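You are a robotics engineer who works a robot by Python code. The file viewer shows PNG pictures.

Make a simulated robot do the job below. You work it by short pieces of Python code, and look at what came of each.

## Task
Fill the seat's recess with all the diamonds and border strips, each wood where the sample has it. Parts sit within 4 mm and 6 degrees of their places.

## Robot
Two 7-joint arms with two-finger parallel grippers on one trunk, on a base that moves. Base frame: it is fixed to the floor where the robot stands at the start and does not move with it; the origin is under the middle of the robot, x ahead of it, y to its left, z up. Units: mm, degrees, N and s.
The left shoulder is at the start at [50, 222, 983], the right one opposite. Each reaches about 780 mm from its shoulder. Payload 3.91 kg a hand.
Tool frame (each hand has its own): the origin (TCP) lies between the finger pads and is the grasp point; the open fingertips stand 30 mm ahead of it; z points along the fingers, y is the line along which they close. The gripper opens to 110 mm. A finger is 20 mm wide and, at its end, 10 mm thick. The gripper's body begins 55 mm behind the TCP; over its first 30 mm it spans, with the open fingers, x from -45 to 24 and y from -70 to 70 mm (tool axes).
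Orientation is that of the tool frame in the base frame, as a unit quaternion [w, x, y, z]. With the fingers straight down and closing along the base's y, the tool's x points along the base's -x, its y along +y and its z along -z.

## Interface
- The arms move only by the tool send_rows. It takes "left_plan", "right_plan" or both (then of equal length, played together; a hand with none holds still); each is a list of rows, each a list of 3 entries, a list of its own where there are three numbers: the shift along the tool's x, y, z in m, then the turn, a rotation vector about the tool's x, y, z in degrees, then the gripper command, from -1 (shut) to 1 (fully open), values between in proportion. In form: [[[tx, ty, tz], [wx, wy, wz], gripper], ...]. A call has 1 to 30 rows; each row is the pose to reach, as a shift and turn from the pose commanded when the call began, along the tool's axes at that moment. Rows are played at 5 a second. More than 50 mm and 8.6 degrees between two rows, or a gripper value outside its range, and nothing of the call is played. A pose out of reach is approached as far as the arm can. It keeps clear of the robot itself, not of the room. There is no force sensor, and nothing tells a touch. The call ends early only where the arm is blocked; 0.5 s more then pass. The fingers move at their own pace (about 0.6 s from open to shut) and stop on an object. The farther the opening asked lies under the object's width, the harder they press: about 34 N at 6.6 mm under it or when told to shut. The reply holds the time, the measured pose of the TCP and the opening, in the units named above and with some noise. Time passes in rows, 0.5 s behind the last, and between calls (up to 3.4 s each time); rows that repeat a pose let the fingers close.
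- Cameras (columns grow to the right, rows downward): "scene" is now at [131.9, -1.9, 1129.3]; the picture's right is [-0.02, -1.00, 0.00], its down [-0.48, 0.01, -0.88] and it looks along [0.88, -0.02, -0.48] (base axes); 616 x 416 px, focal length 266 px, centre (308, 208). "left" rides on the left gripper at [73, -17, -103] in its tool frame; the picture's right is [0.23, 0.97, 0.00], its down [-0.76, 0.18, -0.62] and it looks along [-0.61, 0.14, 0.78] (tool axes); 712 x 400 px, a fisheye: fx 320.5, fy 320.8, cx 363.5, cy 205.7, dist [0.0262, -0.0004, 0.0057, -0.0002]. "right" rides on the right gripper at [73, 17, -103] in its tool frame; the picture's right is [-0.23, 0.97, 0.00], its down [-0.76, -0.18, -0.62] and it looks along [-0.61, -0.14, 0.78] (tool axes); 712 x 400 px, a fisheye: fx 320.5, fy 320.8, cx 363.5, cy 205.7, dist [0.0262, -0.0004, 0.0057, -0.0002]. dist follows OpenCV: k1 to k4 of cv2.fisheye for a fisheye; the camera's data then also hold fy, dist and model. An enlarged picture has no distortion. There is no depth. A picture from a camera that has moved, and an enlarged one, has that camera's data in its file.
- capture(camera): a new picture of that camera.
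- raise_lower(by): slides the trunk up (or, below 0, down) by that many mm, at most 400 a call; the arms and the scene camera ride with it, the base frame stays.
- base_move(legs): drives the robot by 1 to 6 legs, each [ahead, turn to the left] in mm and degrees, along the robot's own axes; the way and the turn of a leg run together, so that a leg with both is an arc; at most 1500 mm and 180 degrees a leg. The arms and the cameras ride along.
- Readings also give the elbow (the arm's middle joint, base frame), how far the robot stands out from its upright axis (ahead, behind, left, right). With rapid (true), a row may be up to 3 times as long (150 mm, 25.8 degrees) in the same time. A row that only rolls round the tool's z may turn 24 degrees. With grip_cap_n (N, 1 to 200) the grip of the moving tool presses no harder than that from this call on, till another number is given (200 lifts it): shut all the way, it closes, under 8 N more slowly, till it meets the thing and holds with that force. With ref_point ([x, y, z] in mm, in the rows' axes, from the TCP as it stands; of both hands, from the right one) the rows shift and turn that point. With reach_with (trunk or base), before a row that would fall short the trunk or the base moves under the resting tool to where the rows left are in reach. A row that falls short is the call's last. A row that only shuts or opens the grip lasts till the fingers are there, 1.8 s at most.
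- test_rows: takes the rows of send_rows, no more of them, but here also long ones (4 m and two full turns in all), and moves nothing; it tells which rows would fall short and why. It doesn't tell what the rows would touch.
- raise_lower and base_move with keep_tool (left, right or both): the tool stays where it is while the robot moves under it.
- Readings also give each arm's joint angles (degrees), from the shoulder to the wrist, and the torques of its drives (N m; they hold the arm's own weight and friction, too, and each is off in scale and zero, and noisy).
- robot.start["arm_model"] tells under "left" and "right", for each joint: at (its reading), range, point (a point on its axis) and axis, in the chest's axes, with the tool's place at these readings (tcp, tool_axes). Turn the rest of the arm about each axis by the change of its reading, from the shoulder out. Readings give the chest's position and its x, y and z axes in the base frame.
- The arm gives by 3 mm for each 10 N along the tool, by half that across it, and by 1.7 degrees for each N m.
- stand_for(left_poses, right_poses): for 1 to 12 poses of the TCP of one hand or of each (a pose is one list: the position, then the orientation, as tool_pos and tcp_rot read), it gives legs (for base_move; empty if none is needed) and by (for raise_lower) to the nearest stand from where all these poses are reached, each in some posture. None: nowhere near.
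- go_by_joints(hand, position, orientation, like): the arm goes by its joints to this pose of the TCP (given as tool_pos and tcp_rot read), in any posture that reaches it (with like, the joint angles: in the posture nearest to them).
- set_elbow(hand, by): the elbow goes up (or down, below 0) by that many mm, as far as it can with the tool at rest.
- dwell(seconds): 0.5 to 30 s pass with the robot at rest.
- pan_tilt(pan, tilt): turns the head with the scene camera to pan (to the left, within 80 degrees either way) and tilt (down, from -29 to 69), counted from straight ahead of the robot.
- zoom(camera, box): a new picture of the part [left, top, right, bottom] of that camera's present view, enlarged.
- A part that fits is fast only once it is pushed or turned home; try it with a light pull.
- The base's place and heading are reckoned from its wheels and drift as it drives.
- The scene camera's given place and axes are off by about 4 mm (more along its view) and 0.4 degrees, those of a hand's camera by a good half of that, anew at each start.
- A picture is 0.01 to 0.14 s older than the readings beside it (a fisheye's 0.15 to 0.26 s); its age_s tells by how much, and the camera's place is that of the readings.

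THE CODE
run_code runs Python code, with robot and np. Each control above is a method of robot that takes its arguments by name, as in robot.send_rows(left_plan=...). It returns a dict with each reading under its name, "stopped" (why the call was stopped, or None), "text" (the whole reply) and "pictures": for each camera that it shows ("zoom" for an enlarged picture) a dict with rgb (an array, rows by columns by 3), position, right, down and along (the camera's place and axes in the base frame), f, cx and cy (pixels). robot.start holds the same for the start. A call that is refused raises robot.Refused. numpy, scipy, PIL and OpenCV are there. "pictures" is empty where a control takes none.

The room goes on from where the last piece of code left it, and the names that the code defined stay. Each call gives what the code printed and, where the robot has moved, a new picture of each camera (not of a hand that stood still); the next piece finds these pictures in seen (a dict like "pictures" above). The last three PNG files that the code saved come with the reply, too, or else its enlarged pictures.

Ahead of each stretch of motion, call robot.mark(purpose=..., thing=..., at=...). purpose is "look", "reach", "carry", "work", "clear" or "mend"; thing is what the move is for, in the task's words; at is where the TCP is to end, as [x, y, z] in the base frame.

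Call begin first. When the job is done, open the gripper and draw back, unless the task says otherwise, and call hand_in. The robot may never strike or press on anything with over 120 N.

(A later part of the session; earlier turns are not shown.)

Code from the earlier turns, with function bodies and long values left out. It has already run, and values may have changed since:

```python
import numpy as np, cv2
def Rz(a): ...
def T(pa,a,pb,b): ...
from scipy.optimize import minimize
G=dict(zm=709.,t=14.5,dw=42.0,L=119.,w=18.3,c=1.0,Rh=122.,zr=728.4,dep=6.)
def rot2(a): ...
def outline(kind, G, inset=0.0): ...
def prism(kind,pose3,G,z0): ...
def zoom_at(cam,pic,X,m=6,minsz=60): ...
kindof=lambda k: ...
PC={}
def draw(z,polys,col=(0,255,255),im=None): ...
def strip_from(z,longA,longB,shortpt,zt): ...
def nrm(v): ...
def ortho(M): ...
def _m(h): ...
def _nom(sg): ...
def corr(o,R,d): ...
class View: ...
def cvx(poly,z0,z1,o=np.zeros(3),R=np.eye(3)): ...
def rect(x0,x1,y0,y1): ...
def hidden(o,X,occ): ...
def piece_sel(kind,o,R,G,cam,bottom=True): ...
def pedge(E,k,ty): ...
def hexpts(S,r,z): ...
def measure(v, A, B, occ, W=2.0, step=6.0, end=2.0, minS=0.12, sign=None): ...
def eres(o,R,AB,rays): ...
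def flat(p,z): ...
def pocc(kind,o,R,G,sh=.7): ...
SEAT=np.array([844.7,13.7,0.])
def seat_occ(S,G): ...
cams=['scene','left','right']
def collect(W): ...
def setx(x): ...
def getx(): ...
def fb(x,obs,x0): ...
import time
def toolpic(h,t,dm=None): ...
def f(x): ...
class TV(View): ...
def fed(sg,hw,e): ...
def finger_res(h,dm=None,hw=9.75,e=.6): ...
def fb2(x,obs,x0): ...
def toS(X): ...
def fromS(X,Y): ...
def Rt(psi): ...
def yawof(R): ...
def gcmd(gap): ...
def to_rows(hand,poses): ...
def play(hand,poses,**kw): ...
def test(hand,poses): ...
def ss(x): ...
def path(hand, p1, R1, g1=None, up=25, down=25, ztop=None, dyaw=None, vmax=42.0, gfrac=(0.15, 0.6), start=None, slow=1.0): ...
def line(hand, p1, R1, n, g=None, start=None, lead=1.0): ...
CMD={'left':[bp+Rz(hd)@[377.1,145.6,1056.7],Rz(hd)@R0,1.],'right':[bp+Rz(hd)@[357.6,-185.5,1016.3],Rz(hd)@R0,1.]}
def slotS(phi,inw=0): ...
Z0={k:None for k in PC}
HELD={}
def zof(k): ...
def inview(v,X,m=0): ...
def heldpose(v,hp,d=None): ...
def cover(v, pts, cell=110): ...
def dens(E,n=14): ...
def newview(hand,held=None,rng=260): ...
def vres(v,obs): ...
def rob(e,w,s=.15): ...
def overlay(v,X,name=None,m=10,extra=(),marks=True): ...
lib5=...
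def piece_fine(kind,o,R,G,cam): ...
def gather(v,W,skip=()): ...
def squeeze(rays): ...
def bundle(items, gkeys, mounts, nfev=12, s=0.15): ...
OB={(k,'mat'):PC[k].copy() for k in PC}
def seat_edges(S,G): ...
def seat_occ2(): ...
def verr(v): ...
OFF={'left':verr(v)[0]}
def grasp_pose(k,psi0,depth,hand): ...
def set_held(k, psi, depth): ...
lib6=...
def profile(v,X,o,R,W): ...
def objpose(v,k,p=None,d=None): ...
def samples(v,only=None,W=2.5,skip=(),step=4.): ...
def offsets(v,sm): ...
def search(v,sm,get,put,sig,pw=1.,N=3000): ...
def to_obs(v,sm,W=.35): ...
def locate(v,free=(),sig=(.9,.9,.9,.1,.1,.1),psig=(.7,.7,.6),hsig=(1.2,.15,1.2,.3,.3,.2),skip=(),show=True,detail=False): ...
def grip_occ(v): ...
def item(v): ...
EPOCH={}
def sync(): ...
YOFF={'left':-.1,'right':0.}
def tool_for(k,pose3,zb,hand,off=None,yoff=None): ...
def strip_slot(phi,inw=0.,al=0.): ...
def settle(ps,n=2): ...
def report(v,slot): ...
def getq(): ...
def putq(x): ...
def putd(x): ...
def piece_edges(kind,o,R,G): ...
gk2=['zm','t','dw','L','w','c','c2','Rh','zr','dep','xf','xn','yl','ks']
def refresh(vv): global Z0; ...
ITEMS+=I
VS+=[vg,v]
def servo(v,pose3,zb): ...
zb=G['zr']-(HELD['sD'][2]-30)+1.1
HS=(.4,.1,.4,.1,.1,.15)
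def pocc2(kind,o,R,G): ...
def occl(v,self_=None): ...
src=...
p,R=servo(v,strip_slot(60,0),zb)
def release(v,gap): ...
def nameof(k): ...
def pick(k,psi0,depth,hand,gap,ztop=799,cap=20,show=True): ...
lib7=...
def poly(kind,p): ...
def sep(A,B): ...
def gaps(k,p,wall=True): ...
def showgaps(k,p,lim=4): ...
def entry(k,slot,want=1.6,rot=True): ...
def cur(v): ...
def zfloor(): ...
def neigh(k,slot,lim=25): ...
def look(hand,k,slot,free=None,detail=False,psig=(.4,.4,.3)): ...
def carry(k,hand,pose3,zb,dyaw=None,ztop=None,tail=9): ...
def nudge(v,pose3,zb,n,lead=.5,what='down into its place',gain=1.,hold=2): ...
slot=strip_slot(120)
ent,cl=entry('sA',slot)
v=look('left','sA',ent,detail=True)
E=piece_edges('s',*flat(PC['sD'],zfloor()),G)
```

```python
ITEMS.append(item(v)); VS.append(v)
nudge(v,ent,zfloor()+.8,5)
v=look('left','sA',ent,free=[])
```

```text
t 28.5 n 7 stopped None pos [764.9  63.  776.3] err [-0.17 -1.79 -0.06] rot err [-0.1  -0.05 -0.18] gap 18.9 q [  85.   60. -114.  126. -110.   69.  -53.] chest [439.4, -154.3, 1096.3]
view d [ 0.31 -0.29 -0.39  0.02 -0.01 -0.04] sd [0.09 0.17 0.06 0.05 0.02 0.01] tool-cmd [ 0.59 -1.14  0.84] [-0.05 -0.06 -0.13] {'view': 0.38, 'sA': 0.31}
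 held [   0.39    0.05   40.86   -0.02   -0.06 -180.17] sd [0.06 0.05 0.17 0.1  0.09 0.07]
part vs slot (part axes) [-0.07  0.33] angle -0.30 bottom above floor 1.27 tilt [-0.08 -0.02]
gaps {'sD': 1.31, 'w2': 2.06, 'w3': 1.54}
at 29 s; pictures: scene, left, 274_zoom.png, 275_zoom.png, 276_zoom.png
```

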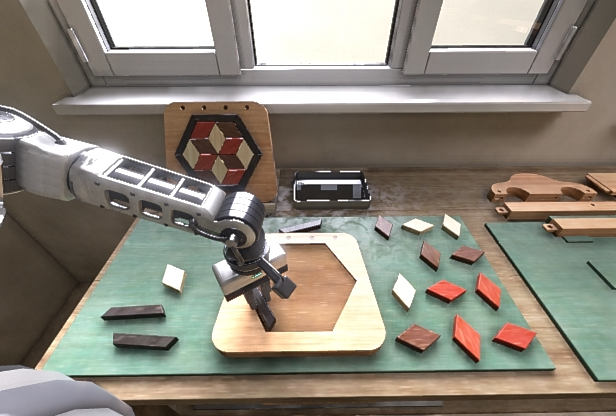

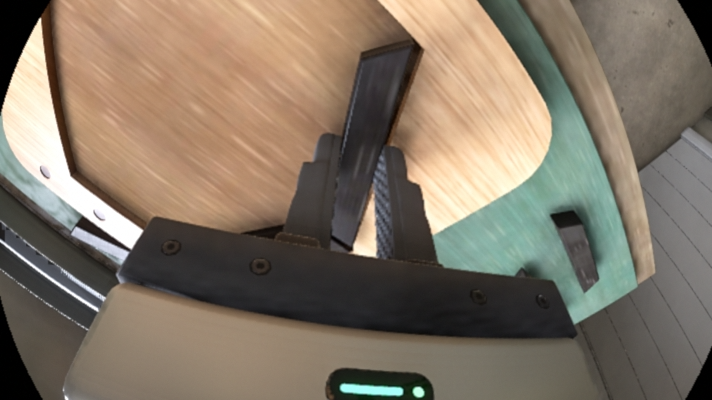

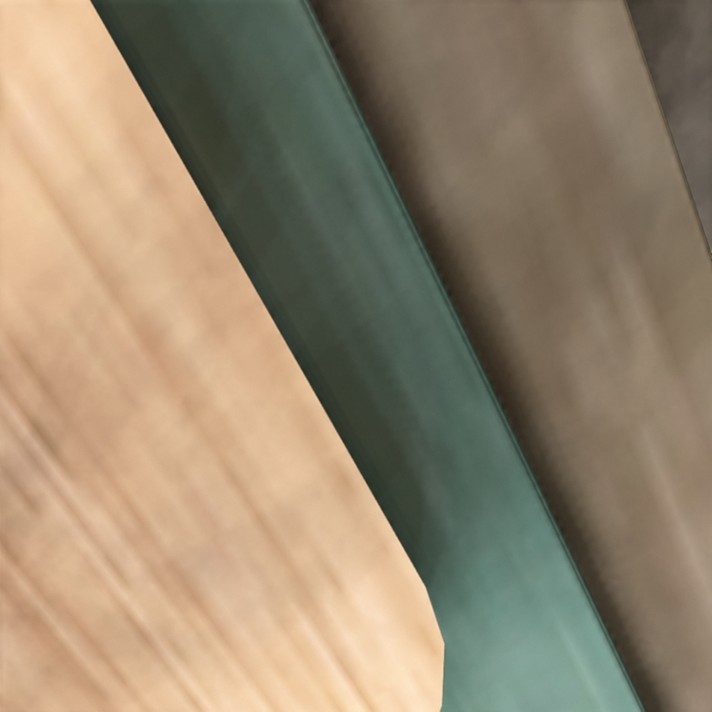

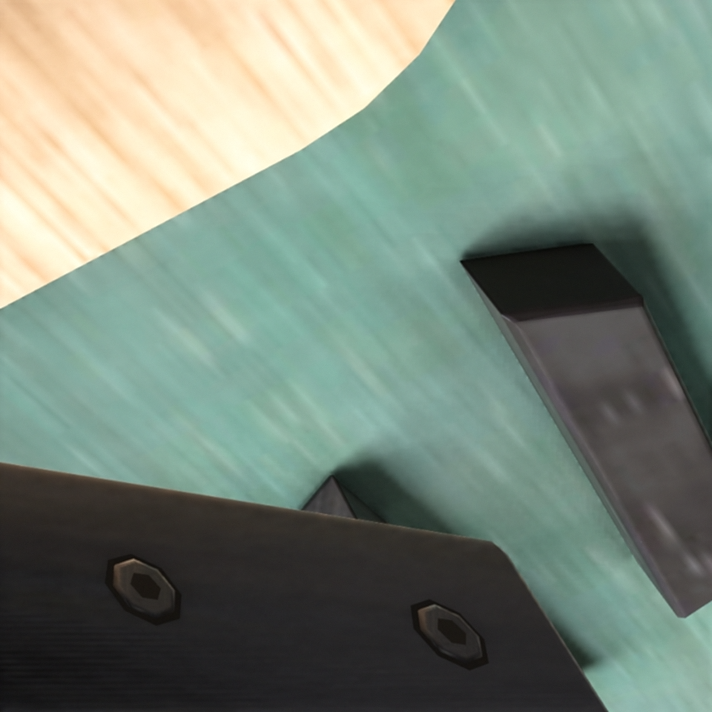

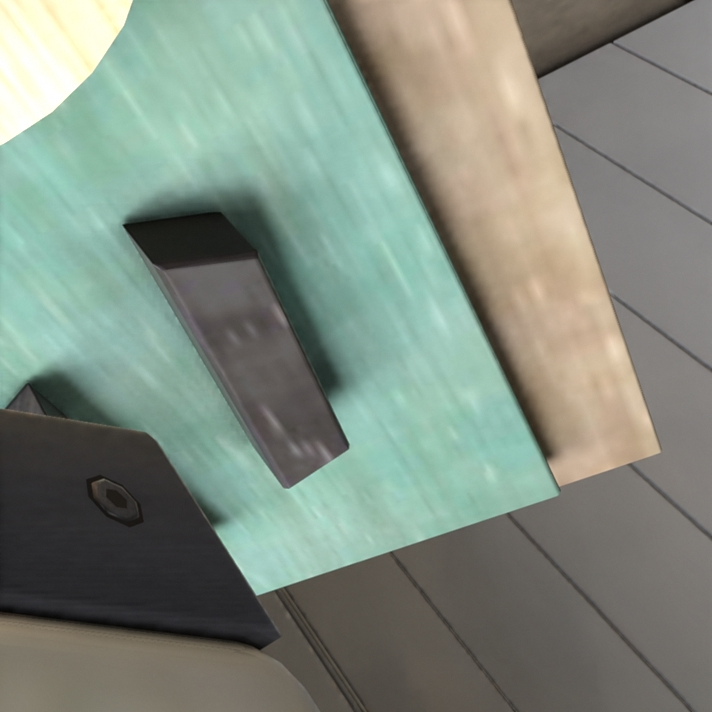

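```python
def peek(v,k=None,m=22,name='a.png'):
    k=k or v.held; overlay(v,piece_edges(kindof(k),*objpose(v,k),G).reshape(-1,3),name,m)
nudge(v,strip_slot(120,-.4,-.1),zfloor()+.6,3,lead=1,what='against the wall')
v=look('left','sA',slot,free=[],detail=True); peek(v)
```

```text
t 29.6 n 5 stopped None pos [763.8  68.  776.4] err [ 0.99 -1.54  0.71] rot err [-0.2  -0.36  0.12] gap 18.9 q [  85.   62. -114.  127. -110.   69.  -55.] chest [439.3, -154.6, 1096.3]
view d [-0.03 -0.1  -0.87 -0.01  0.05 -0.11] sd [0.12 0.15 0.05 0.04 0.02 0.01] tool-cmd [ 0.93 -1.84  1.48] [-0.26 -0.33  0.22] {'view': 0.37, 'sA': 0.31}
sA.0.1:28|-0.08  sA.0.0:19|-0.07  sA.1.0:4|-0.00  sA.1.2:4|-0.06  sA.1.1:4|0.21  sA.2.0:12|-0.23  sA.2.2:10|0.21  sA.3.1:3|-0.01  sA.1.3:2|-0.26  sB.0.2:6|-0.16  sB.1.2:3|0.07  sC.0.0:24|-0.08  sC.0.2:28|-0.01  sC.0.1:23|0.10  sC.1.0:2|0.01  sC.2.1:23|0.02  sC.2.0:9|0.24  sC.3.2:4|0.02  sC.3.1:4|-0.01  sC.3.3:2|-0.24  sD.1.0:2|-0.19  seat.0.0:3|-0.21  seat.3.0:2|0.23  seat.5.0:12|-0.00  seat.6.0:5|-0.16  seat.11.0:13|-0.07  seat.12.0:3|0.07  seat.13.0:4|0.01  seat.14.0:4|-0.03
 held [   0.2     0.02   41.08   -0.04   -0.09 -180.1 ] sd [0.08 0.04 0.16 0.1  0.09 0.07]
part vs slot (part axes) [0.08 0.62] angle 0.42 bottom above floor 1.02 tilt [-0.35  0.16]
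gaps {'sD': 0.53, 'w1': 0.82, 'w2': 0.19, 'w3': 0.98}
at 30 s; pictures: scene, left, a.png
```

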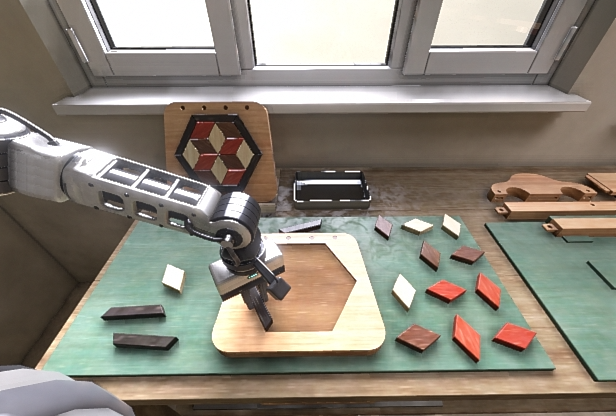

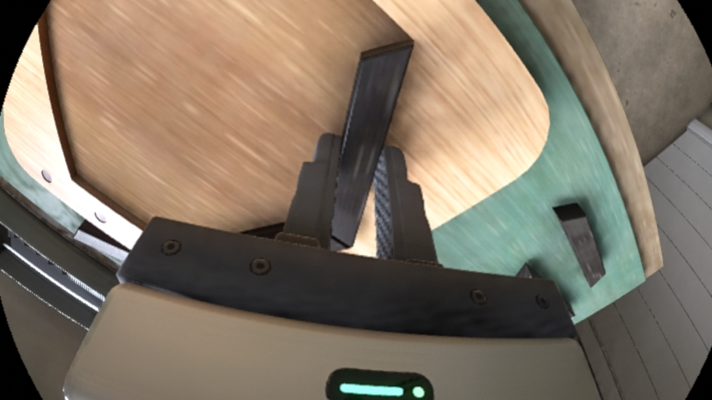

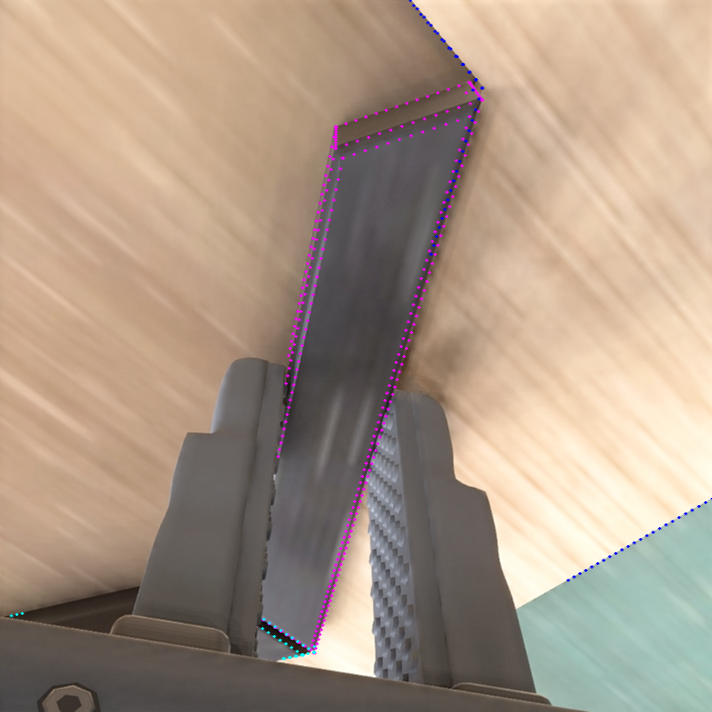

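```python
tg=strip_slot(120,-.25,0); tg[2]-=.1
nudge(v,tg,zfloor()+.8,2,lead=1,what='home against the wall',hold=1)
v=look('left','sA',slot,free=[]); 
ITEMS.append(item(v)); VS.append(v)
c,z=cur(v)
if abs(gaps('sA',c)['w2'])<.6:
    release(v,32); v=pick('sB',93,7.5,'left',36)
```

```text
t 30.3 n 3 stopped None pos [763.8  68.1 776.4] err [ 1.4  -1.83  0.93] rot err [-0.15 -0.21  0.23] gap 18.9 q [  85.   62. -114.  127. -110.   69.  -56.] chest [439.3, -154.6, 1096.3]
view d [ 0.52  0.23 -0.88  0.06 -0.11 -0.37] sd [0.12 0.14 0.05 0.04 0.02 0.01] tool-cmd [ 1.19 -1.93  1.69] [-0.22 -0.36  0.48] {'view': 0.37, 'sA': 0.31}
 held [   0.14    0.02   41.14   -0.05   -0.13 -180.07] sd [0.06 0.04 0.16 0.1  0.09 0.06]
part vs slot (part axes) [-0.17  0.32] angle 0.19 bottom above floor 0.95 tilt [-0.4   0.09]
gaps {'sD': 0.4, 'w1': 0.53, 'w2': 0.13, 'w3': 0.96}
t 30.9 n 1 stopped None pos [763.1  69.4 774.3] err [ 0.7  -0.53 -1.17] rot err [-0.05 -0.15  0.23] gap 31.5 q [  85.   62. -114.  127. -110.   69.  -56.] chest [439.5, -154.4, 1096.2]
t 34.6 n 14 stopped None pos [661.  283.1 756.8] err [-0.27 -0.99  0.27] rot err [-0.1   0.06 -0.09] gap 18.7 q [  87.  109. -120.  124. -109.   62.  -43.] chest [438.7, -155.3, 1092.1]
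view d [-1.17 -0.42 -0.12  0.13 -0.03 -0.19] sd [0.21 0.18 0.09 0.07 0.06 0.04] tool-cmd [ 1.06 -0.57  0.79] [-0.16 -0.07  0.13] {'view': 0.43, 'sB': 0.37}
 held [  -0.75   -0.07   39.12   -0.01    0.04 -180.  ] sd [0.07 0.05 0.17 0.11 0.11 0.07]
part now [662.12 284.11 718.19] was [661.57 283.99 296.34] mat 717.8679843102592
at 35 s; pictures: scene, left, a.png
```

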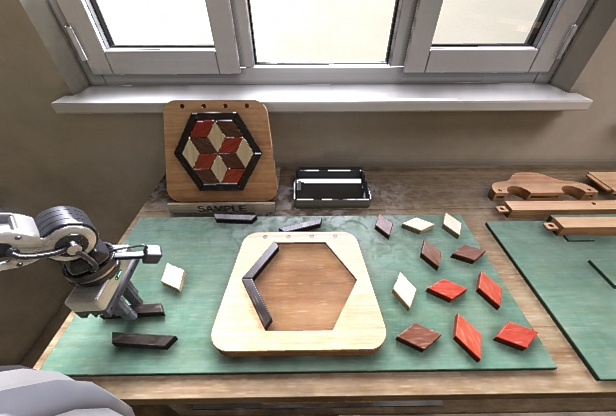

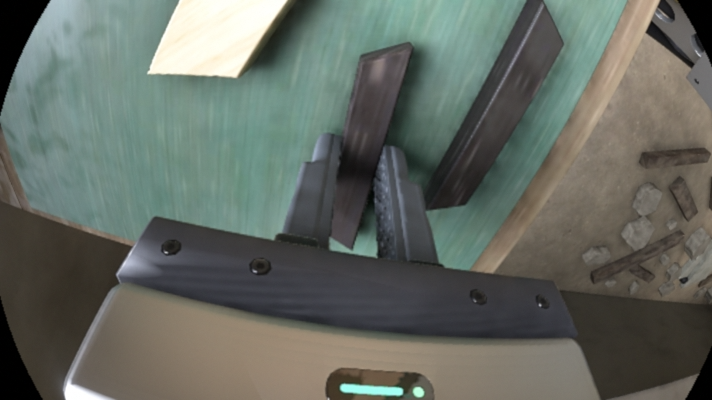

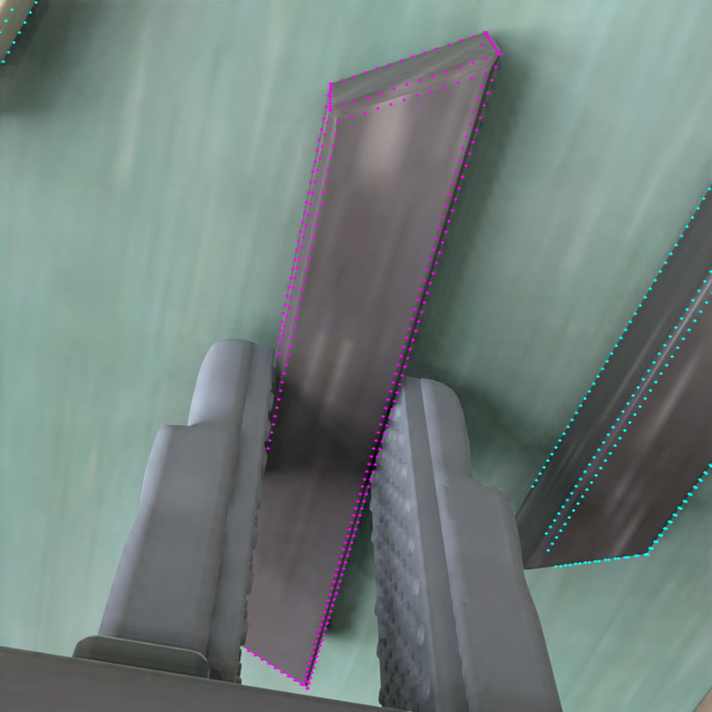

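```python
G['df']=.9
def zfloor(): return G['zr']-G['dep']+G['df']
def zof(k): return G['zm'] if Z0[k] is None else zfloor()
BSRC=('def squeeze'+lib5.split('def squeeze')[1]).replace("r.append(v.d/[.7,.7,.7,.08,.08,.08])","r.append(v.d/getattr(v,'sig',[.7,.7,.7,.08,.08,.08]))")
BSRC=BSRC.replace("pri[blocks[key]]=1/np.array([3,1,3,1,1,1.])","pri[blocks[key]]=1/np.array([3,.2,3,.15,.15,.2]); xp[blocks[key]][[1,3,4]]=0").replace("grp=group_columns(M);","grp=group_columns(M); xp=x0.copy();").replace("(x-x0)*pri","(x-xp)*pri").replace("rows.append((key,sd,ty,w*ww,ry))","rows.append((key,sd,ty,w*ww*(.5 if key!='seat' and ty==0 else 1)*(.1 if ty==4 or (key=='seat' and 6<=sd<12 and i<3) else 1),ry))").replace("G['zr']-G['dep']),G)","zfloor()),G)")
exec(BSRC)
class SV(View):
    def tool(s,d=None): return np.r_[SEAT[:2],750.],np.eye(3)
def sceneview():
    pic=robot.capture(camera='scene')['pictures']['scene']; v=SV('scene',pic); v.held=None; v.Z0=dict(Z0); v.cmd=[np.r_[SEAT[:2],750.],np.eye(3)]
    pts=[dens(seat_edges(SEAT,G),24)]+[dens(piece_edges(kindof(k),*flat(PC[k],zof(k)),G)) for k in PC if Z0[k]=='in']
    cover(v,np.vstack(pts),cell=50); return v
def report(v,slot):
    o,R=heldpose(v,HELD[v.held]); d=rot2(-slot[2])@(o[:2]-slot[:2]); a=(np.degrees(np.arctan2(R[1,0],R[0,0]))-slot[2]+90)%180-90
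    print('part vs slot (part axes)',d,'angle %.2f'%a,'bottom above floor %.2f'%(o[2]-zfloor()),'tilt',np.degrees(R[:2,2]))
vheld=v; ITEMS.append(item(v)); VS.append(v)
sv=sceneview(); print(len(sv.tiles)); mat=[k for k in PC if Z0[k]!='in']
locate(sv,skip=mat,detail=True)
def putdf(x): G['df']=x[0]
sm=samples(sv,['sD','sA']); print(search(sv,sm,lambda:[G['df']],putdf,[1.]),G['df'])
locate(sv,free=['sD','sA'],skip=mat,psig=(.3,.3,.2),detail=True)
SLOT={'sD':strip_slot(60),'sA':strip_slot(120)}
def status():
    for k in PC:
        if Z0[k]=='in': s=SLOT[k]; print(k,rot2(-s[2])@(PC[k]-s)[:2],round((PC[k][2]-s[2]+90)%180-90,2),showgaps(k,PC[k],2.6))
status()
peek(sv,'sD',5,'a.png'); peek(sv,'sA',5,'b.png')
```

```text
10
view d [-0.47 -0.18 -0.09  0.01  0.03 -0.04] sd [0.38 0.3  0.09 0.03 0.04 0.02] tool-cmd [0. 0. 0.] [0. 0. 0.] {'view': 0.36}
sA.0.0:4|0.06  sA.0.2:26|-0.21  sA.1.0:4|0.27  sA.1.1:4|0.20  sA.2.1:20|-0.20  sA.2.0:20|0.07  sA.3.1:4|0.05  sA.0.3:2|-0.01  sD.1.0:4|0.02  sD.2.2:7|0.37  sD.2.1:4|0.32  sD.3.1:4|0.24  sD.3.3:1|-0.32  seat.0.0:13|-0.11  seat.2.0:7|0.03  seat.3.0:14|-0.01  seat.4.0:14|-0.07  seat.5.0:14|-0.23  seat.6.0:8|-0.00  seat.11.0:10|-0.03  seat.12.0:22|0.02  seat.13.0:24|0.06  seat.14.0:22|-0.11  seat.15.0:22|0.06
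0.2760878879682054 0.038272810654912504
view d [-0.57  0.19 -0.12  0.05  0.04 -0.04] sd [0.39 0.3  0.09 0.03 0.04 0.03] tool-cmd [0. 0. 0.] [0. 0. 0.] {'view': 0.46, 'sD': 0.35, 'sA': 0.25}
sA.0.0:5|0.02  sA.0.2:2|-0.32  sA.0.1:1|0.33  sA.1.0:4|0.04  sA.1.1:4|-0.01  sA.2.1:20|0.01  sA.2.0:20|0.29  sA.3.1:1|0.38  sA.0.3:2|-0.08  sA.2.3:2|-0.20  sD.0.1:28|-0.14  sD.1.0:4|-0.03  sD.2.0:19|0.23  sD.2.2:22|-0.04  sD.2.1:9|-0.08  sD.3.1:4|0.00  seat.0.0:13|-0.11  seat.2.0:9|-0.02  seat.3.0:14|0.03  seat.4.0:14|-0.03  seat.5.0:14|-0.19  seat.6.0:8|0.01  seat.11.0:10|0.02  seat.12.0:22|0.03  seat.13.0:24|0.02  seat.14.0:22|-0.04  seat.15.0:22|0.09
 moved sD [ 0.56 -0.22 -0.11]
 moved sA [-0.12 -0.06 -0.18]
sA [-0.05  0.26] 0.01 {'sD': 0.94, 'w1': 0.67, 'w2': 0.25, 'w3': 0.76}
sD [0.07 0.04] -0.05 {'sA': 0.94, 'w0': 0.68, 'w1': -0.01, 'w2': 0.53}
at 35 s; pictures: a.png, b.png
```

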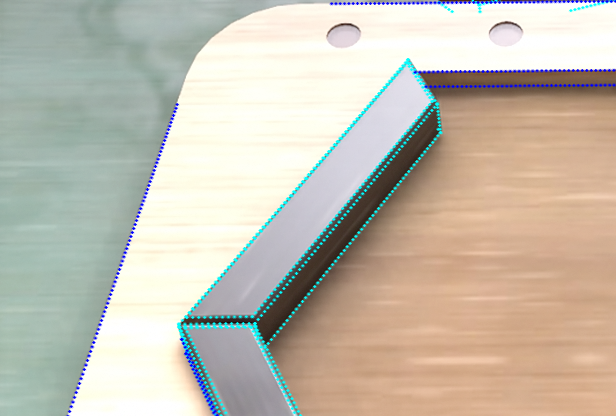

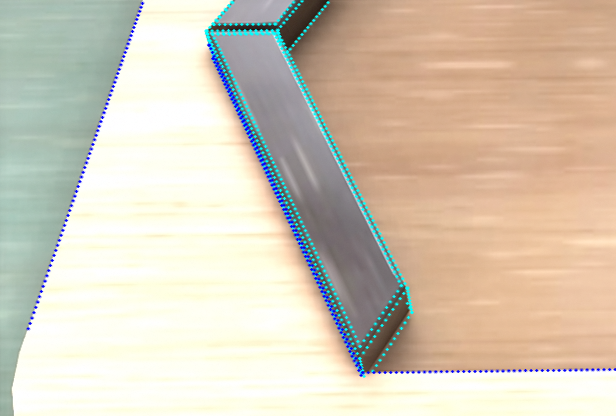

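```python
G['df']=.2
def bump():
    for k in PC: EPOCH[k]=EPOCH.get(k,0)+1
bump(); ITEMS.append(item(sv))
slot=SLOT['sB']=strip_slot(180); ent,cl=entry('sB',slot,1.3); print(rot2(-slot[2])@(ent-slot)[:2],ent[2]-slot[2],cl)
carry('sB','left',ent,zfloor()+G['t']+4)
v=look('left','sB',ent); ITEMS.append(item(v)); VS.append(v); peek(v)
```

```text
[1.32 2.69] 1.3523408859660435 1.3
t 38.1 n 17 stopped None pos [755.9 -24.6 793.8] err [ 0.18  1.33 -0.75] rot err [ 0.03 -0.16  0.07] gap 18.7 q [  87.   43. -111.  127. -106.   74.   24.] chest [438.4, -156.4, 1091.3]
view d [-0.4  -0.65  0.44  0.11 -0.08 -0.05] sd [0.15 0.15 0.13 0.04 0.04 0.02] tool-cmd [-0.2   0.64  0.1 ] [ 0.06 -0.22 -0.05] {'view': 0.44, 'sA': 0.44, 'sB': 0.42}
 moved sA [-0.49  0.36  0.12]
 held [  -0.76   -0.01   39.08    0.03    0.13 -180.04] sd [0.08 0.04 0.16 0.09 0.09 0.07]
part vs slot (part axes) [-0.88 -0.05] angle -0.09 bottom above floor 20.29 tilt [-0.3   0.04]
gaps {'sA': 0.82, 'w2': 1.83, 'w3': 1.32, 'w4': 1.99}
at 38 s; pictures: scene, left, a.png
```

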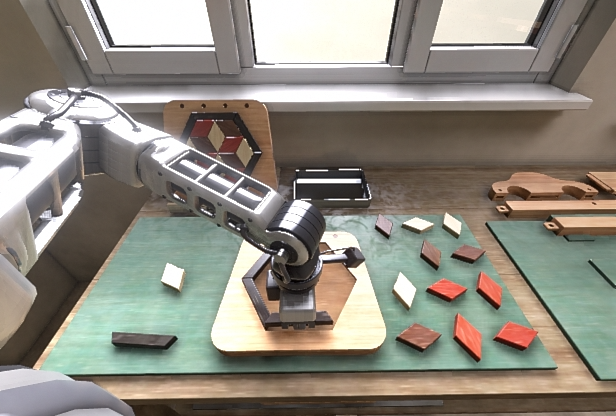

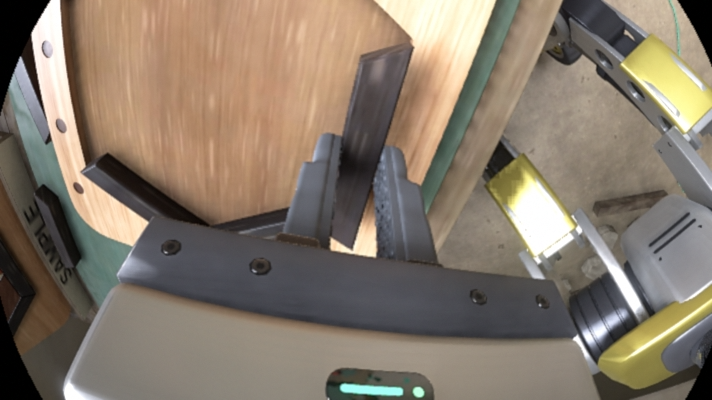

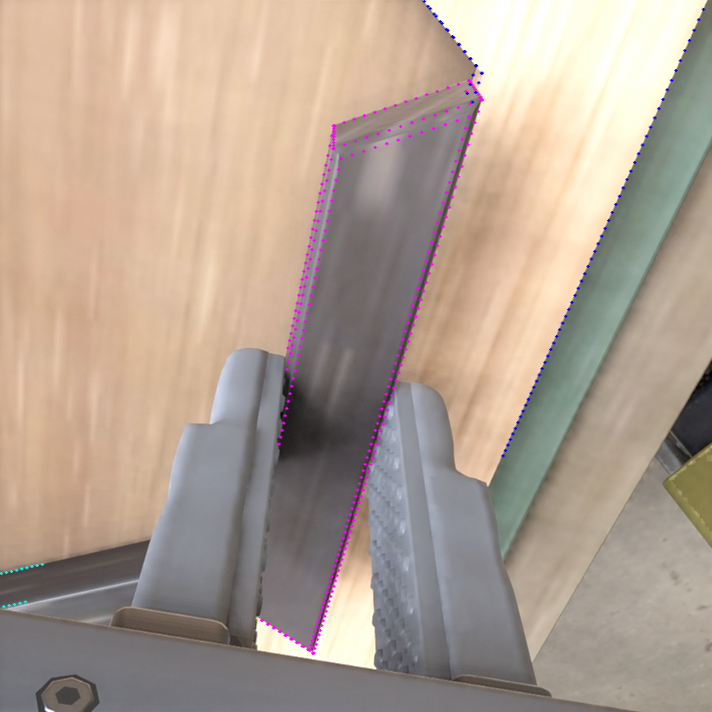

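```python
nudge(v,ent,zfloor()+1.2,5)
v=look('left','sB',ent,free=[]); ITEMS.append(item(v)); VS.append(v)
c,z=cur(v)
if z-zfloor()<2.5:
    tg=strip_slot(180,-.15,0); tg[2]-=.2
    nudge(v,tg,zfloor()+1.0,3,lead=1,what='against the wall')
    v=look('left','sB',slot,free=[])
peek(v)
```

```text
t 39.6 n 7 stopped None pos [757.1 -26.8 775.8] err [ 0.82 -0.14  0.35] rot err [ 0.03 -0.16 -0.02] gap 18.7 q [  84.   42. -112.  125. -109.   72.   24.] chest [438.4, -156.4, 1091.3]
view d [-0.44  0.6   0.1  -0.    0.12 -0.05] sd [0.12 0.15 0.12 0.05 0.03 0.02] tool-cmd [ 1.14 -0.5   1.25] [-0.03  0.04  0.05] {'view': 0.46, 'sB': 0.33}
 held [  -0.87   -0.03   39.27    0.06    0.2  -180.07] sd [0.08 0.04 0.16 0.09 0.09 0.06]
part vs slot (part axes) [1.51 0.73] angle 0.07 bottom above floor 2.17 tilt [-0.1   0.19]
gaps {'sA': 2.54, 'w3': 1.99, 'w4': 0.42}
t 40.7 n 5 stopped None pos [753.4 -26.2 774.5] err [ 1.59 -0.66  0.21] rot err [0.22 0.13 0.27] gap 18.7 q [  84.   42. -112.  126. -110.   72.   23.] chest [438.4, -156.5, 1091.3]
view d [-1.27  0.74 -0.45 -0.02 -0.04 -0.24] sd [0.16 0.14 0.15 0.05 0.05 0.02] tool-cmd [ 2.   -1.01  1.17] [ 0.29 -0.21  0.49] {'view': 0.51, 'sB': 0.37}
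 held [  -0.75   -0.07   39.18    0.07    0.25 -180.13] sd [0.07 0.04 0.16 0.09 0.09 0.07]
part vs slot (part axes) [0.8  0.68] angle 0.18 bottom above floor 1.01 tilt [-0.37 -0.08]
gaps {'sA': 1.75, 'w2': 1.55, 'w3': 0.5, 'w4': 0.3}
at 41 s; pictures: scene, left, a.png
```

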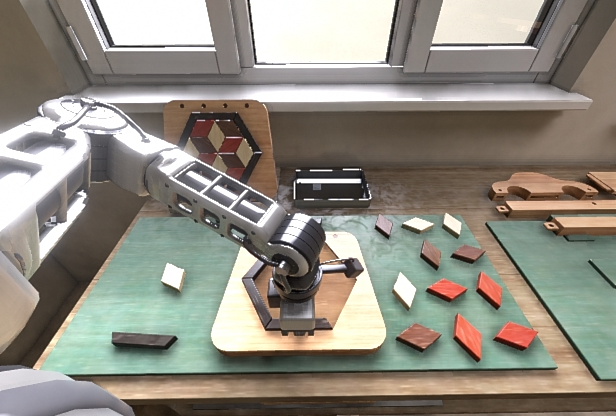

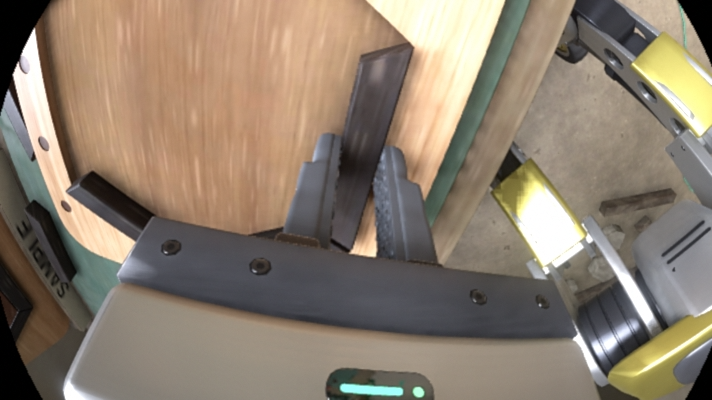

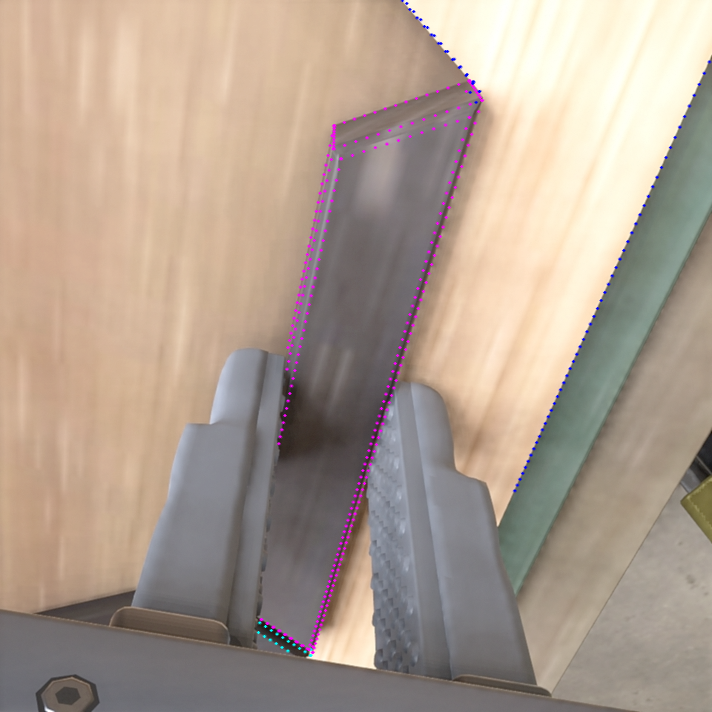

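```python
tg=strip_slot(180,.05,0)
nudge(v,tg,zfloor()+.9,2,lead=1,what='home against the wall',hold=1)
v=look('left','sB',slot,free=[]); ITEMS.append(item(v)); VS.append(v)
c,z=cur(v); assert abs(gaps('sB',c)['w3'])<.6
release(v,32); bump()
p,R,psi=grasp_pose('sF',107.7,7.5,'left'); ph=p+[0,0,22]
robot.mark(purpose='reach',thing='border strip behind the seat',at=p.tolist())
ps=settle(path('left',ph,R,gcmd(30),ztop=803),2); print(test('left',ps)); play('left',ps)
v=newview('left'); locate(v,free=['sF'],psig=(.5,.5,.3),detail=True); ITEMS.append(item(v)); VS.append(v); peek(v,'sF',30)
```

```text
t 41.5 n 3 stopped None pos [753.2 -26.  774.6] err [ 2.14 -1.13  0.42] rot err [0.13 0.19 0.45] gap 18.7 q [  84.   42. -112.  126. -110.   72.   23.] chest [438.4, -156.6, 1091.2]
view d [-1.12  0.71 -0.04 -0.03 -0.05  0.08] sd [0.18 0.15 0.17 0.05 0.05 0.02] tool-cmd [ 2.24 -1.41  1.04] [ 0.14 -0.    0.37] {'view': 0.51, 'sB': 0.37}
 held [  -0.7    -0.1    39.13    0.08    0.31 -180.18] sd [0.07 0.04 0.16 0.09 0.09 0.07]
part vs slot (part axes) [0.43 0.17] angle -0.17 bottom above floor 0.82 tilt [-0.2   0.11]
gaps {'sA': 1.48, 'w2': 1.11, 'w3': 0.0, 'w4': 0.24}
t 42.1 n 1 stopped None pos [749.9 -25.6 774.2] err [-1.16 -0.73  0.02] rot err [ 0.16  0.03 -0.03] gap 31.8 q [  84.   42. -112.  126. -110.   72.   22.] chest [438.4, -156.4, 1091.2]
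every row is in reach
t 44.9 n 13 stopped None pos [993.4  74.7 779.4] err [ 0.37 -1.01  0.87] rot err [ 0.21 -0.09  0.08] gap 30.7 q [  84.   34. -104.   66.  -88.   72.  -15.] chest [440.1, -155.3, 1093.0]
view d [-0.07 -1.79  0.31  0.04  0.08 -0.01] sd [0.12 0.15 0.13 0.04 0.03 0.03] tool-cmd [ 1.7  -1.51  1.54] [ 0.22 -0.04  0.22] {'view': 0.59, 'sF': 0.34}
sF.0.0:10|-0.07  sF.0.2:28|-0.17  sF.1.1:4|0.02  sF.2.1:23|-0.01  sF.2.0:22|0.17  sF.3.0:3|0.34  sF.3.2:4|-0.03  sF.3.1:4|0.06  sF.1.3:2|0.06  sF.3.3:2|0.16  seat.0.0:7|0.06  seat.4.0:14|0.02  seat.5.0:14|-0.02  seat.10.0:13|-0.05  seat.12.0:13|-0.06  seat.13.0:11|0.01  seat.15.0:19|0.00
 moved sF [ 0.35  0.24 -0.17]
at 45 s; pictures: scene, left, a.png
```

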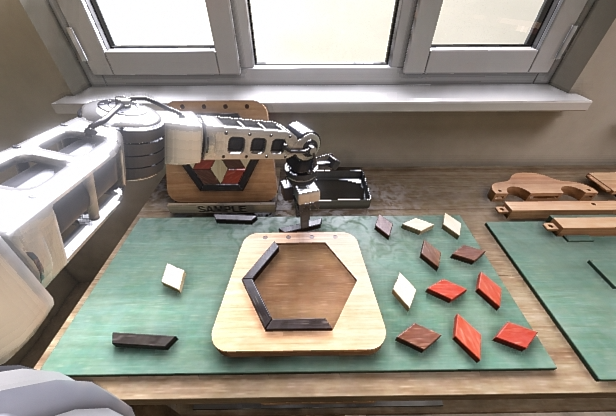

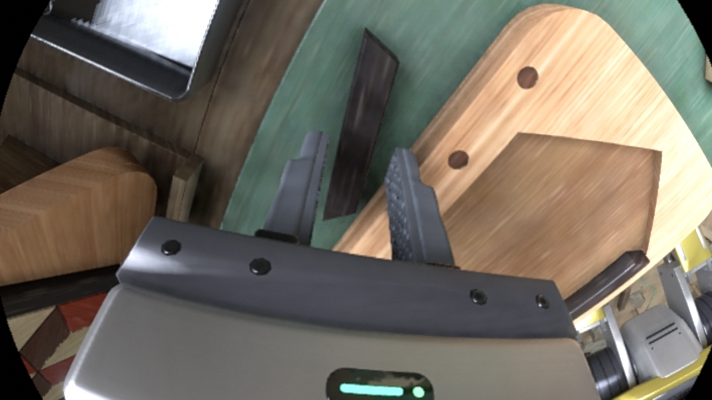

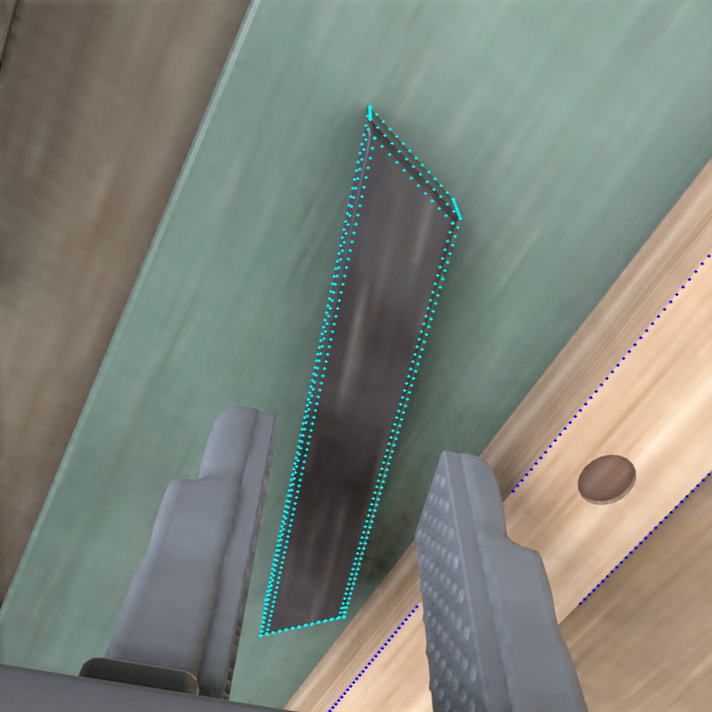

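```python
vh=v
sv=sceneview(); mat=[k for k in PC if Z0[k]!='in']
locate(sv,free=['sD','sA','sB'],skip=mat,psig=(.3,.3,.2),detail=True); status()
I=item(sv); ITEMS.append(I)
overlay(sv,np.array([np.r_[fromS(x,y),745] for x in (-108,-75) for y in (35,75)]),'a.png',2);overlay(sv,np.array([np.r_[fromS(x,y),745] for x in (-108,-75) for y in (-35,-75)]),'b.png',2);
```

```text
view d [-0.59  0.26 -0.14  0.05  0.06 -0.  ] sd [0.46 0.3  0.12 0.03 0.04 0.03] tool-cmd [0. 0. 0.] [0. 0. 0.] {'view': 0.47, 'sD': 0.37, 'sA': 0.29, 'sB': 0.29}
sA.0.0:20|-0.14  sA.0.1:28|0.14  sA.1.0:4|0.03  sA.2.1:23|-0.20  sA.2.0:22|0.09  sA.3.1:2|0.09  sB.0.0:27|0.07  sB.0.1:6|-0.26  sB.1.1:4|-0.00  sB.1.0:4|0.16  sB.2.1:22|-0.03  sB.2.0:22|-0.08  sB.3.1:1|0.28  sB.3.0:3|-0.02  sB.0.3:1|-0.01  sB.1.3:1|-0.06  sD.0.1:28|-0.15  sD.1.0:3|-0.33  sD.1.1:2|0.09  sD.2.0:22|0.23  sD.2.2:23|-0.04  sD.2.1:11|-0.11  sD.3.1:4|0.00  seat.0.0:13|-0.04  seat.4.0:13|-0.00  seat.5.0:14|-0.14  seat.6.0:4|-0.04  seat.11.0:4|-0.01  seat.12.0:22|0.04  seat.13.0:24|0.06  seat.14.0:22|-0.02  seat.15.0:22|0.12
 moved sD [-0.05 -0.12 -0.02]
 moved sA [-0.25 -0.29 -0.01]
 moved sB [-0.22 -0.23  0.04]
sA [ 0.33 -0.37] 0.12 {'sB': 1.44, 'sD': 1.52, 'w1': 0.65, 'w2': -0.5, 'w3': 0.15}
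sB [ 0.55 -0.12] -0.12 {'sA': 1.44, 'w2': 1.05, 'w3': -0.24, 'w4': 0.01}
sD [0.11 0.16] -0.06 {'sA': 1.52, 'w0': 0.79, 'w1': 0.09, 'w2': 0.55}
at 45 s; pictures: a.png, b.png
```

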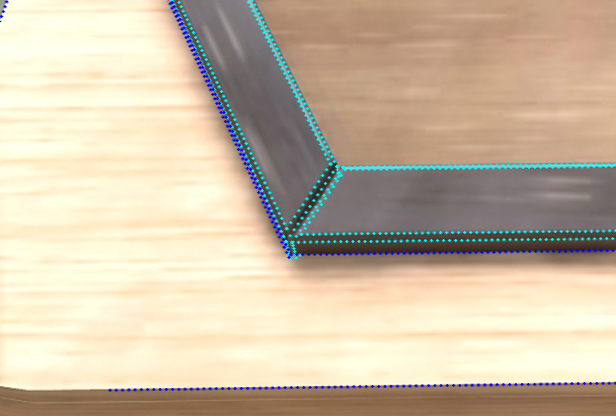

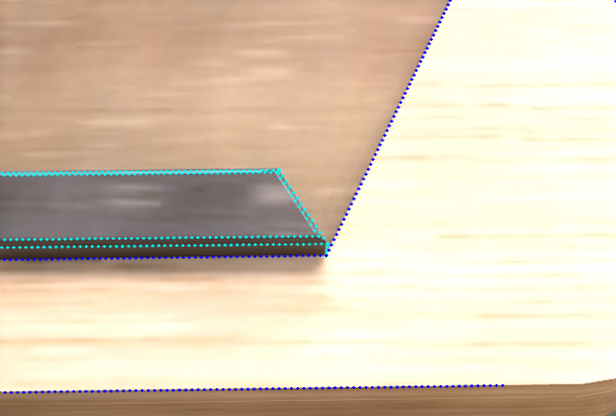

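```python
OFF['left']=np.array([.9,-.7,.8])
p,R,psi=grasp_pose('sF',107.7,7,'left')
robot.mark(purpose='reach',thing='border strip behind the seat',at=p.tolist())
ps=line('left',p,R,3); ps+=[ps[-1],(p,R,-1.)]; play('left',ps,grip_cap_n=20)
set_held('sF',psi,7); v=newview('left','sF'); locate(v,hsig=(1.,.12,1.,.12,.12,.2)); print(cur(v),PC['sF']); ITEMS.append(item(v)); VS.append(v); peek(v,m=8)
```

```text
t 46.5 n 5 stopped None pos [993.6  76.1 757.4] err [ 0.82 -0.45  1.17] rot err [-0.15 -0.06 -0.11] gap 18.7 q [  81.   33. -104.   64.  -88.   69.  -16.] chest [440.1, -155.3, 1093.0]
view d [ 0.6   0.6   0.09 -0.04 -0.1  -0.07] sd [0.12 0.15 0.21 0.04 0.05 0.04] tool-cmd [ 1.29 -0.61  1.66] [-0.   -0.2   0.03] {'view': 0.58, 'sF': 0.36}
 held [ 0.42 -0.06 39.14 -0.04 -0.05  0.12] sd [0.08 0.06 0.15 0.11 0.1  0.08]
(array([994.53,  75.66, 131.22]), np.float64(718.7464066594025)) [993.68  75.85 131.08]
at 47 s; pictures: scene, left, a.png
```

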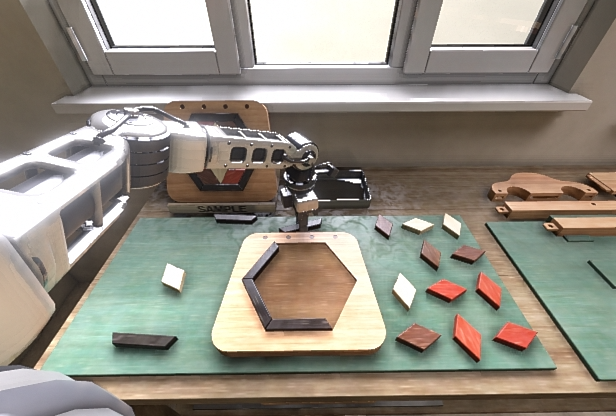

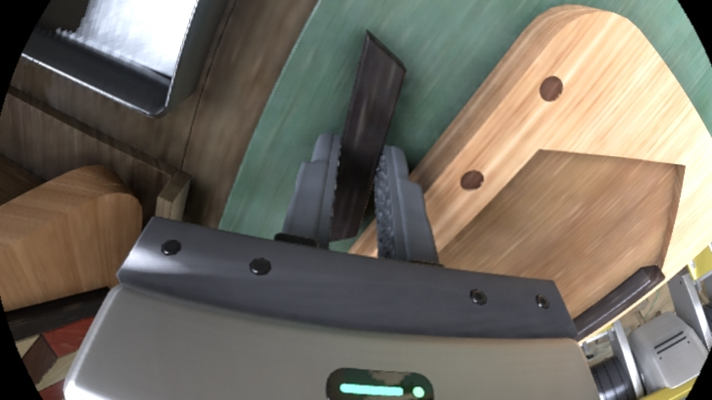

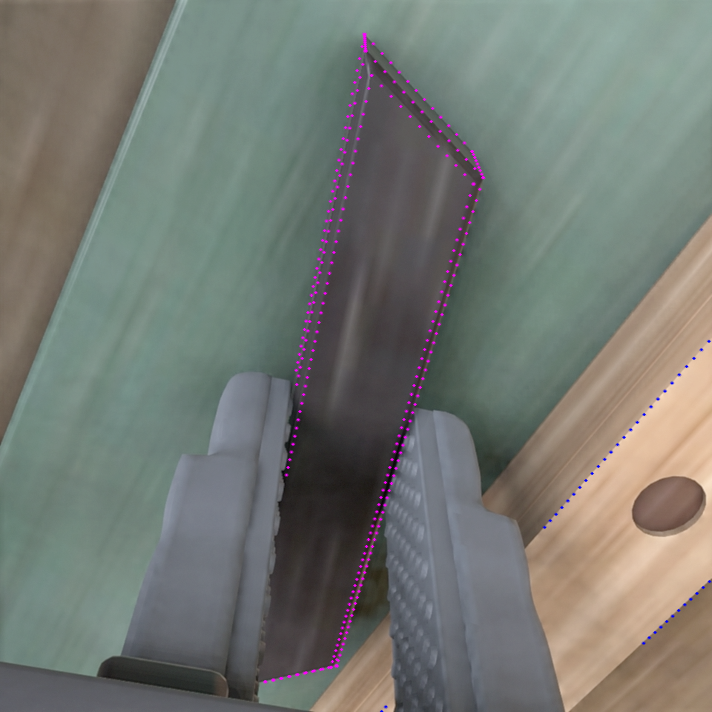

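```python
def rebundle(gk=gk2+['df'],items=None):
    t0=time.time(); bundle(items or ITEMS,gk,cams,nfev=10); sync(); print('took',round(time.time()-t0))
rebundle(); 
for k in ('sD','sA','sB'): SLOT[k]=strip_slot({'sD':60,'sA':120,'sB':180}[k])
status(); HELD['sF']=OB[ITEMS[-1][2]['sF']].copy(); print(HELD['sF'],cur(v))
for vv,_,_ in ITEMS[3:]:
    if vv.cam!='scene': print(*verr(vv))
def carry(k,hand,pose3,zb,dyaw=None,ztop=None,tail=16):
    p,R=tool_for(k,pose3,zb,hand); zt=max(p[2]+tail+8,zfloor()+G['t']+18+HELD[k][2]) if ztop is None else ztop
    ps=path(hand,p+[0,0,tail],R,ztop=zt,dyaw=dyaw); g=ps[-1][2]
    ps+=[(p+[0,0,tail*f],R,g) for f in (.65,.33,.1,0,0,0)]
    t=test(hand,ps); assert t=='every row is in reach',t
    robot.mark(purpose='carry',thing=nameof(k)+' to its place in the recess',at=p.tolist()); return play(hand,ps)
```

```text
rms 0.37 {'zm': '717.71(0.43)', 't': '16.18(0.10)', 'dw': '41.01(0.07)', 'L': '118.05(0.18)', 'w': '19.41(0.05)', 'c': '1.36(0.05)', 'c2': '1.52(0.09)', 'Rh': '119.24(0.12)', 'zr': '742.66(0.41)', 'dep': '7.71(0.11)', 'xf': '135.12(0.15)', 'xn': '135.04(0.15)', 'yl': '145.08(0.15)', 'ks': '8.70(0.06)', 'df': '0.58(0.35)'} [838.43  11.92  23.51]
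scene [ 1.45 -2.36  1.38  0.17 -0.09 -0.  ] [0.7  0.7  0.64 0.07 0.07 0.06]
left [ 2.44 -0.47 -4.61  0.09 -0.01 -0.  ] [0.12 0.24 0.27 0.04 0.04 0.04]
right [ 0.55 -0.42  1.51  0.23 -0.09  0.18] [0.26 0.32 0.28 0.09 0.09 0.08]
took 5
sA [ 0.57 -0.55] -0.08 {'sB': 1.32, 'sD': 1.4, 'w1': 0.76, 'w2': -0.63, 'w3': -0.28}
sB [ 0.54 -0.17] -0.13 {'sA': 1.32, 'w2': 0.94, 'w3': -0.3, 'w4': -0.08}
sD [0.36 0.18] -0.09 {'sA': 1.4, 'w0': 0.95, 'w1': 0.09, 'w2': 0.27}
[ 0.43 -0.04 39.27  0.   -0.04  0.22] (array([994.28,  75.52, 131.31]), np.float64(718.4773798515889))
[ 1.21 -0.27  3.73] [ 0.06  0.05 -0.1 ]
[ 1.63 -0.41  0.55] [ 0.02 -0.06 -0.17]
[ 1.95  0.29 -0.01] [0.13 0.09 0.33]
[-0.22 -0.44 -0.36] [ 0.04  0.04 -0.04]
[ 0.04 -1.37  0.5 ] [ 0.07 -0.07 -0.08]
[ 1.3  -2.25  1.73] [-0.14 -0.25  0.45]
[ 0.87 -0.38  0.77] [-0.14  0.07 -0.  ]
[-0.17  0.4   0.08] [ 0.06 -0.12 -0.06]
[ 0.85 -0.66  0.9 ] [ 0.04  0.02 -0.04]
[ 2.08 -1.79  0.73] [ 0.16 -0.02  0.38]
[ 1.54 -1.59  1.68] [ 0.22 -0.04  0.18]
[ 1.07 -0.69  1.52] [-0.08 -0.18  0.01]
at 47 s; pictures: none, as the robot has not moved
```

```python
OFF['left']=np.array([.7,-.6,.7])
slot=SLOT['sF']=strip_slot(0); ent,cl=entry('sF',slot,1.4); print(rot2(-slot[2])@(ent-slot)[:2],ent[2]-slot[2],cl)
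carry('sF','left',ent,zfloor()+G['t']+3)
v=look('left','sF',ent,free=[]); ITEMS.append(item(v)); VS.append(v); peek(v)
```

```text
[-1.37  2.98] -1.536014957651318 1.4
t 49.2 n 13 stopped None pos [920.8  46.7 792.9] err [-0.34 -1.07 -0.38] rot err [ 0.09 -0.06  0.52] gap 18.7 q [  87.   42. -106.   90.  -93.   71.  -17.] chest [440.1, -155.3, 1092.9]
view d [ 1.3  -1.11 -0.44 -0.04  0.05 -0.05] sd [0.15 0.14 0.11 0.03 0.04 0.02] tool-cmd [ 0.88 -1.21  0.18] [ 0.3  -0.13  0.54] {'view': 0.43, 'sF': 0.46}
 held [ 0.36 -0.05 39.3   0.   -0.11  0.11] sd [0.07 0.05 0.13 0.09 0.09 0.07]
part vs slot (part axes) [-0.42 -0.1 ] angle 0.42 bottom above floor 18.63 tilt [-0.09 -0.4 ]
gaps {'sD': 1.68, 'w0': 1.74, 'w1': 3.11, 'w5': 0.83}
at 49 s; pictures: scene, left, a.png
```

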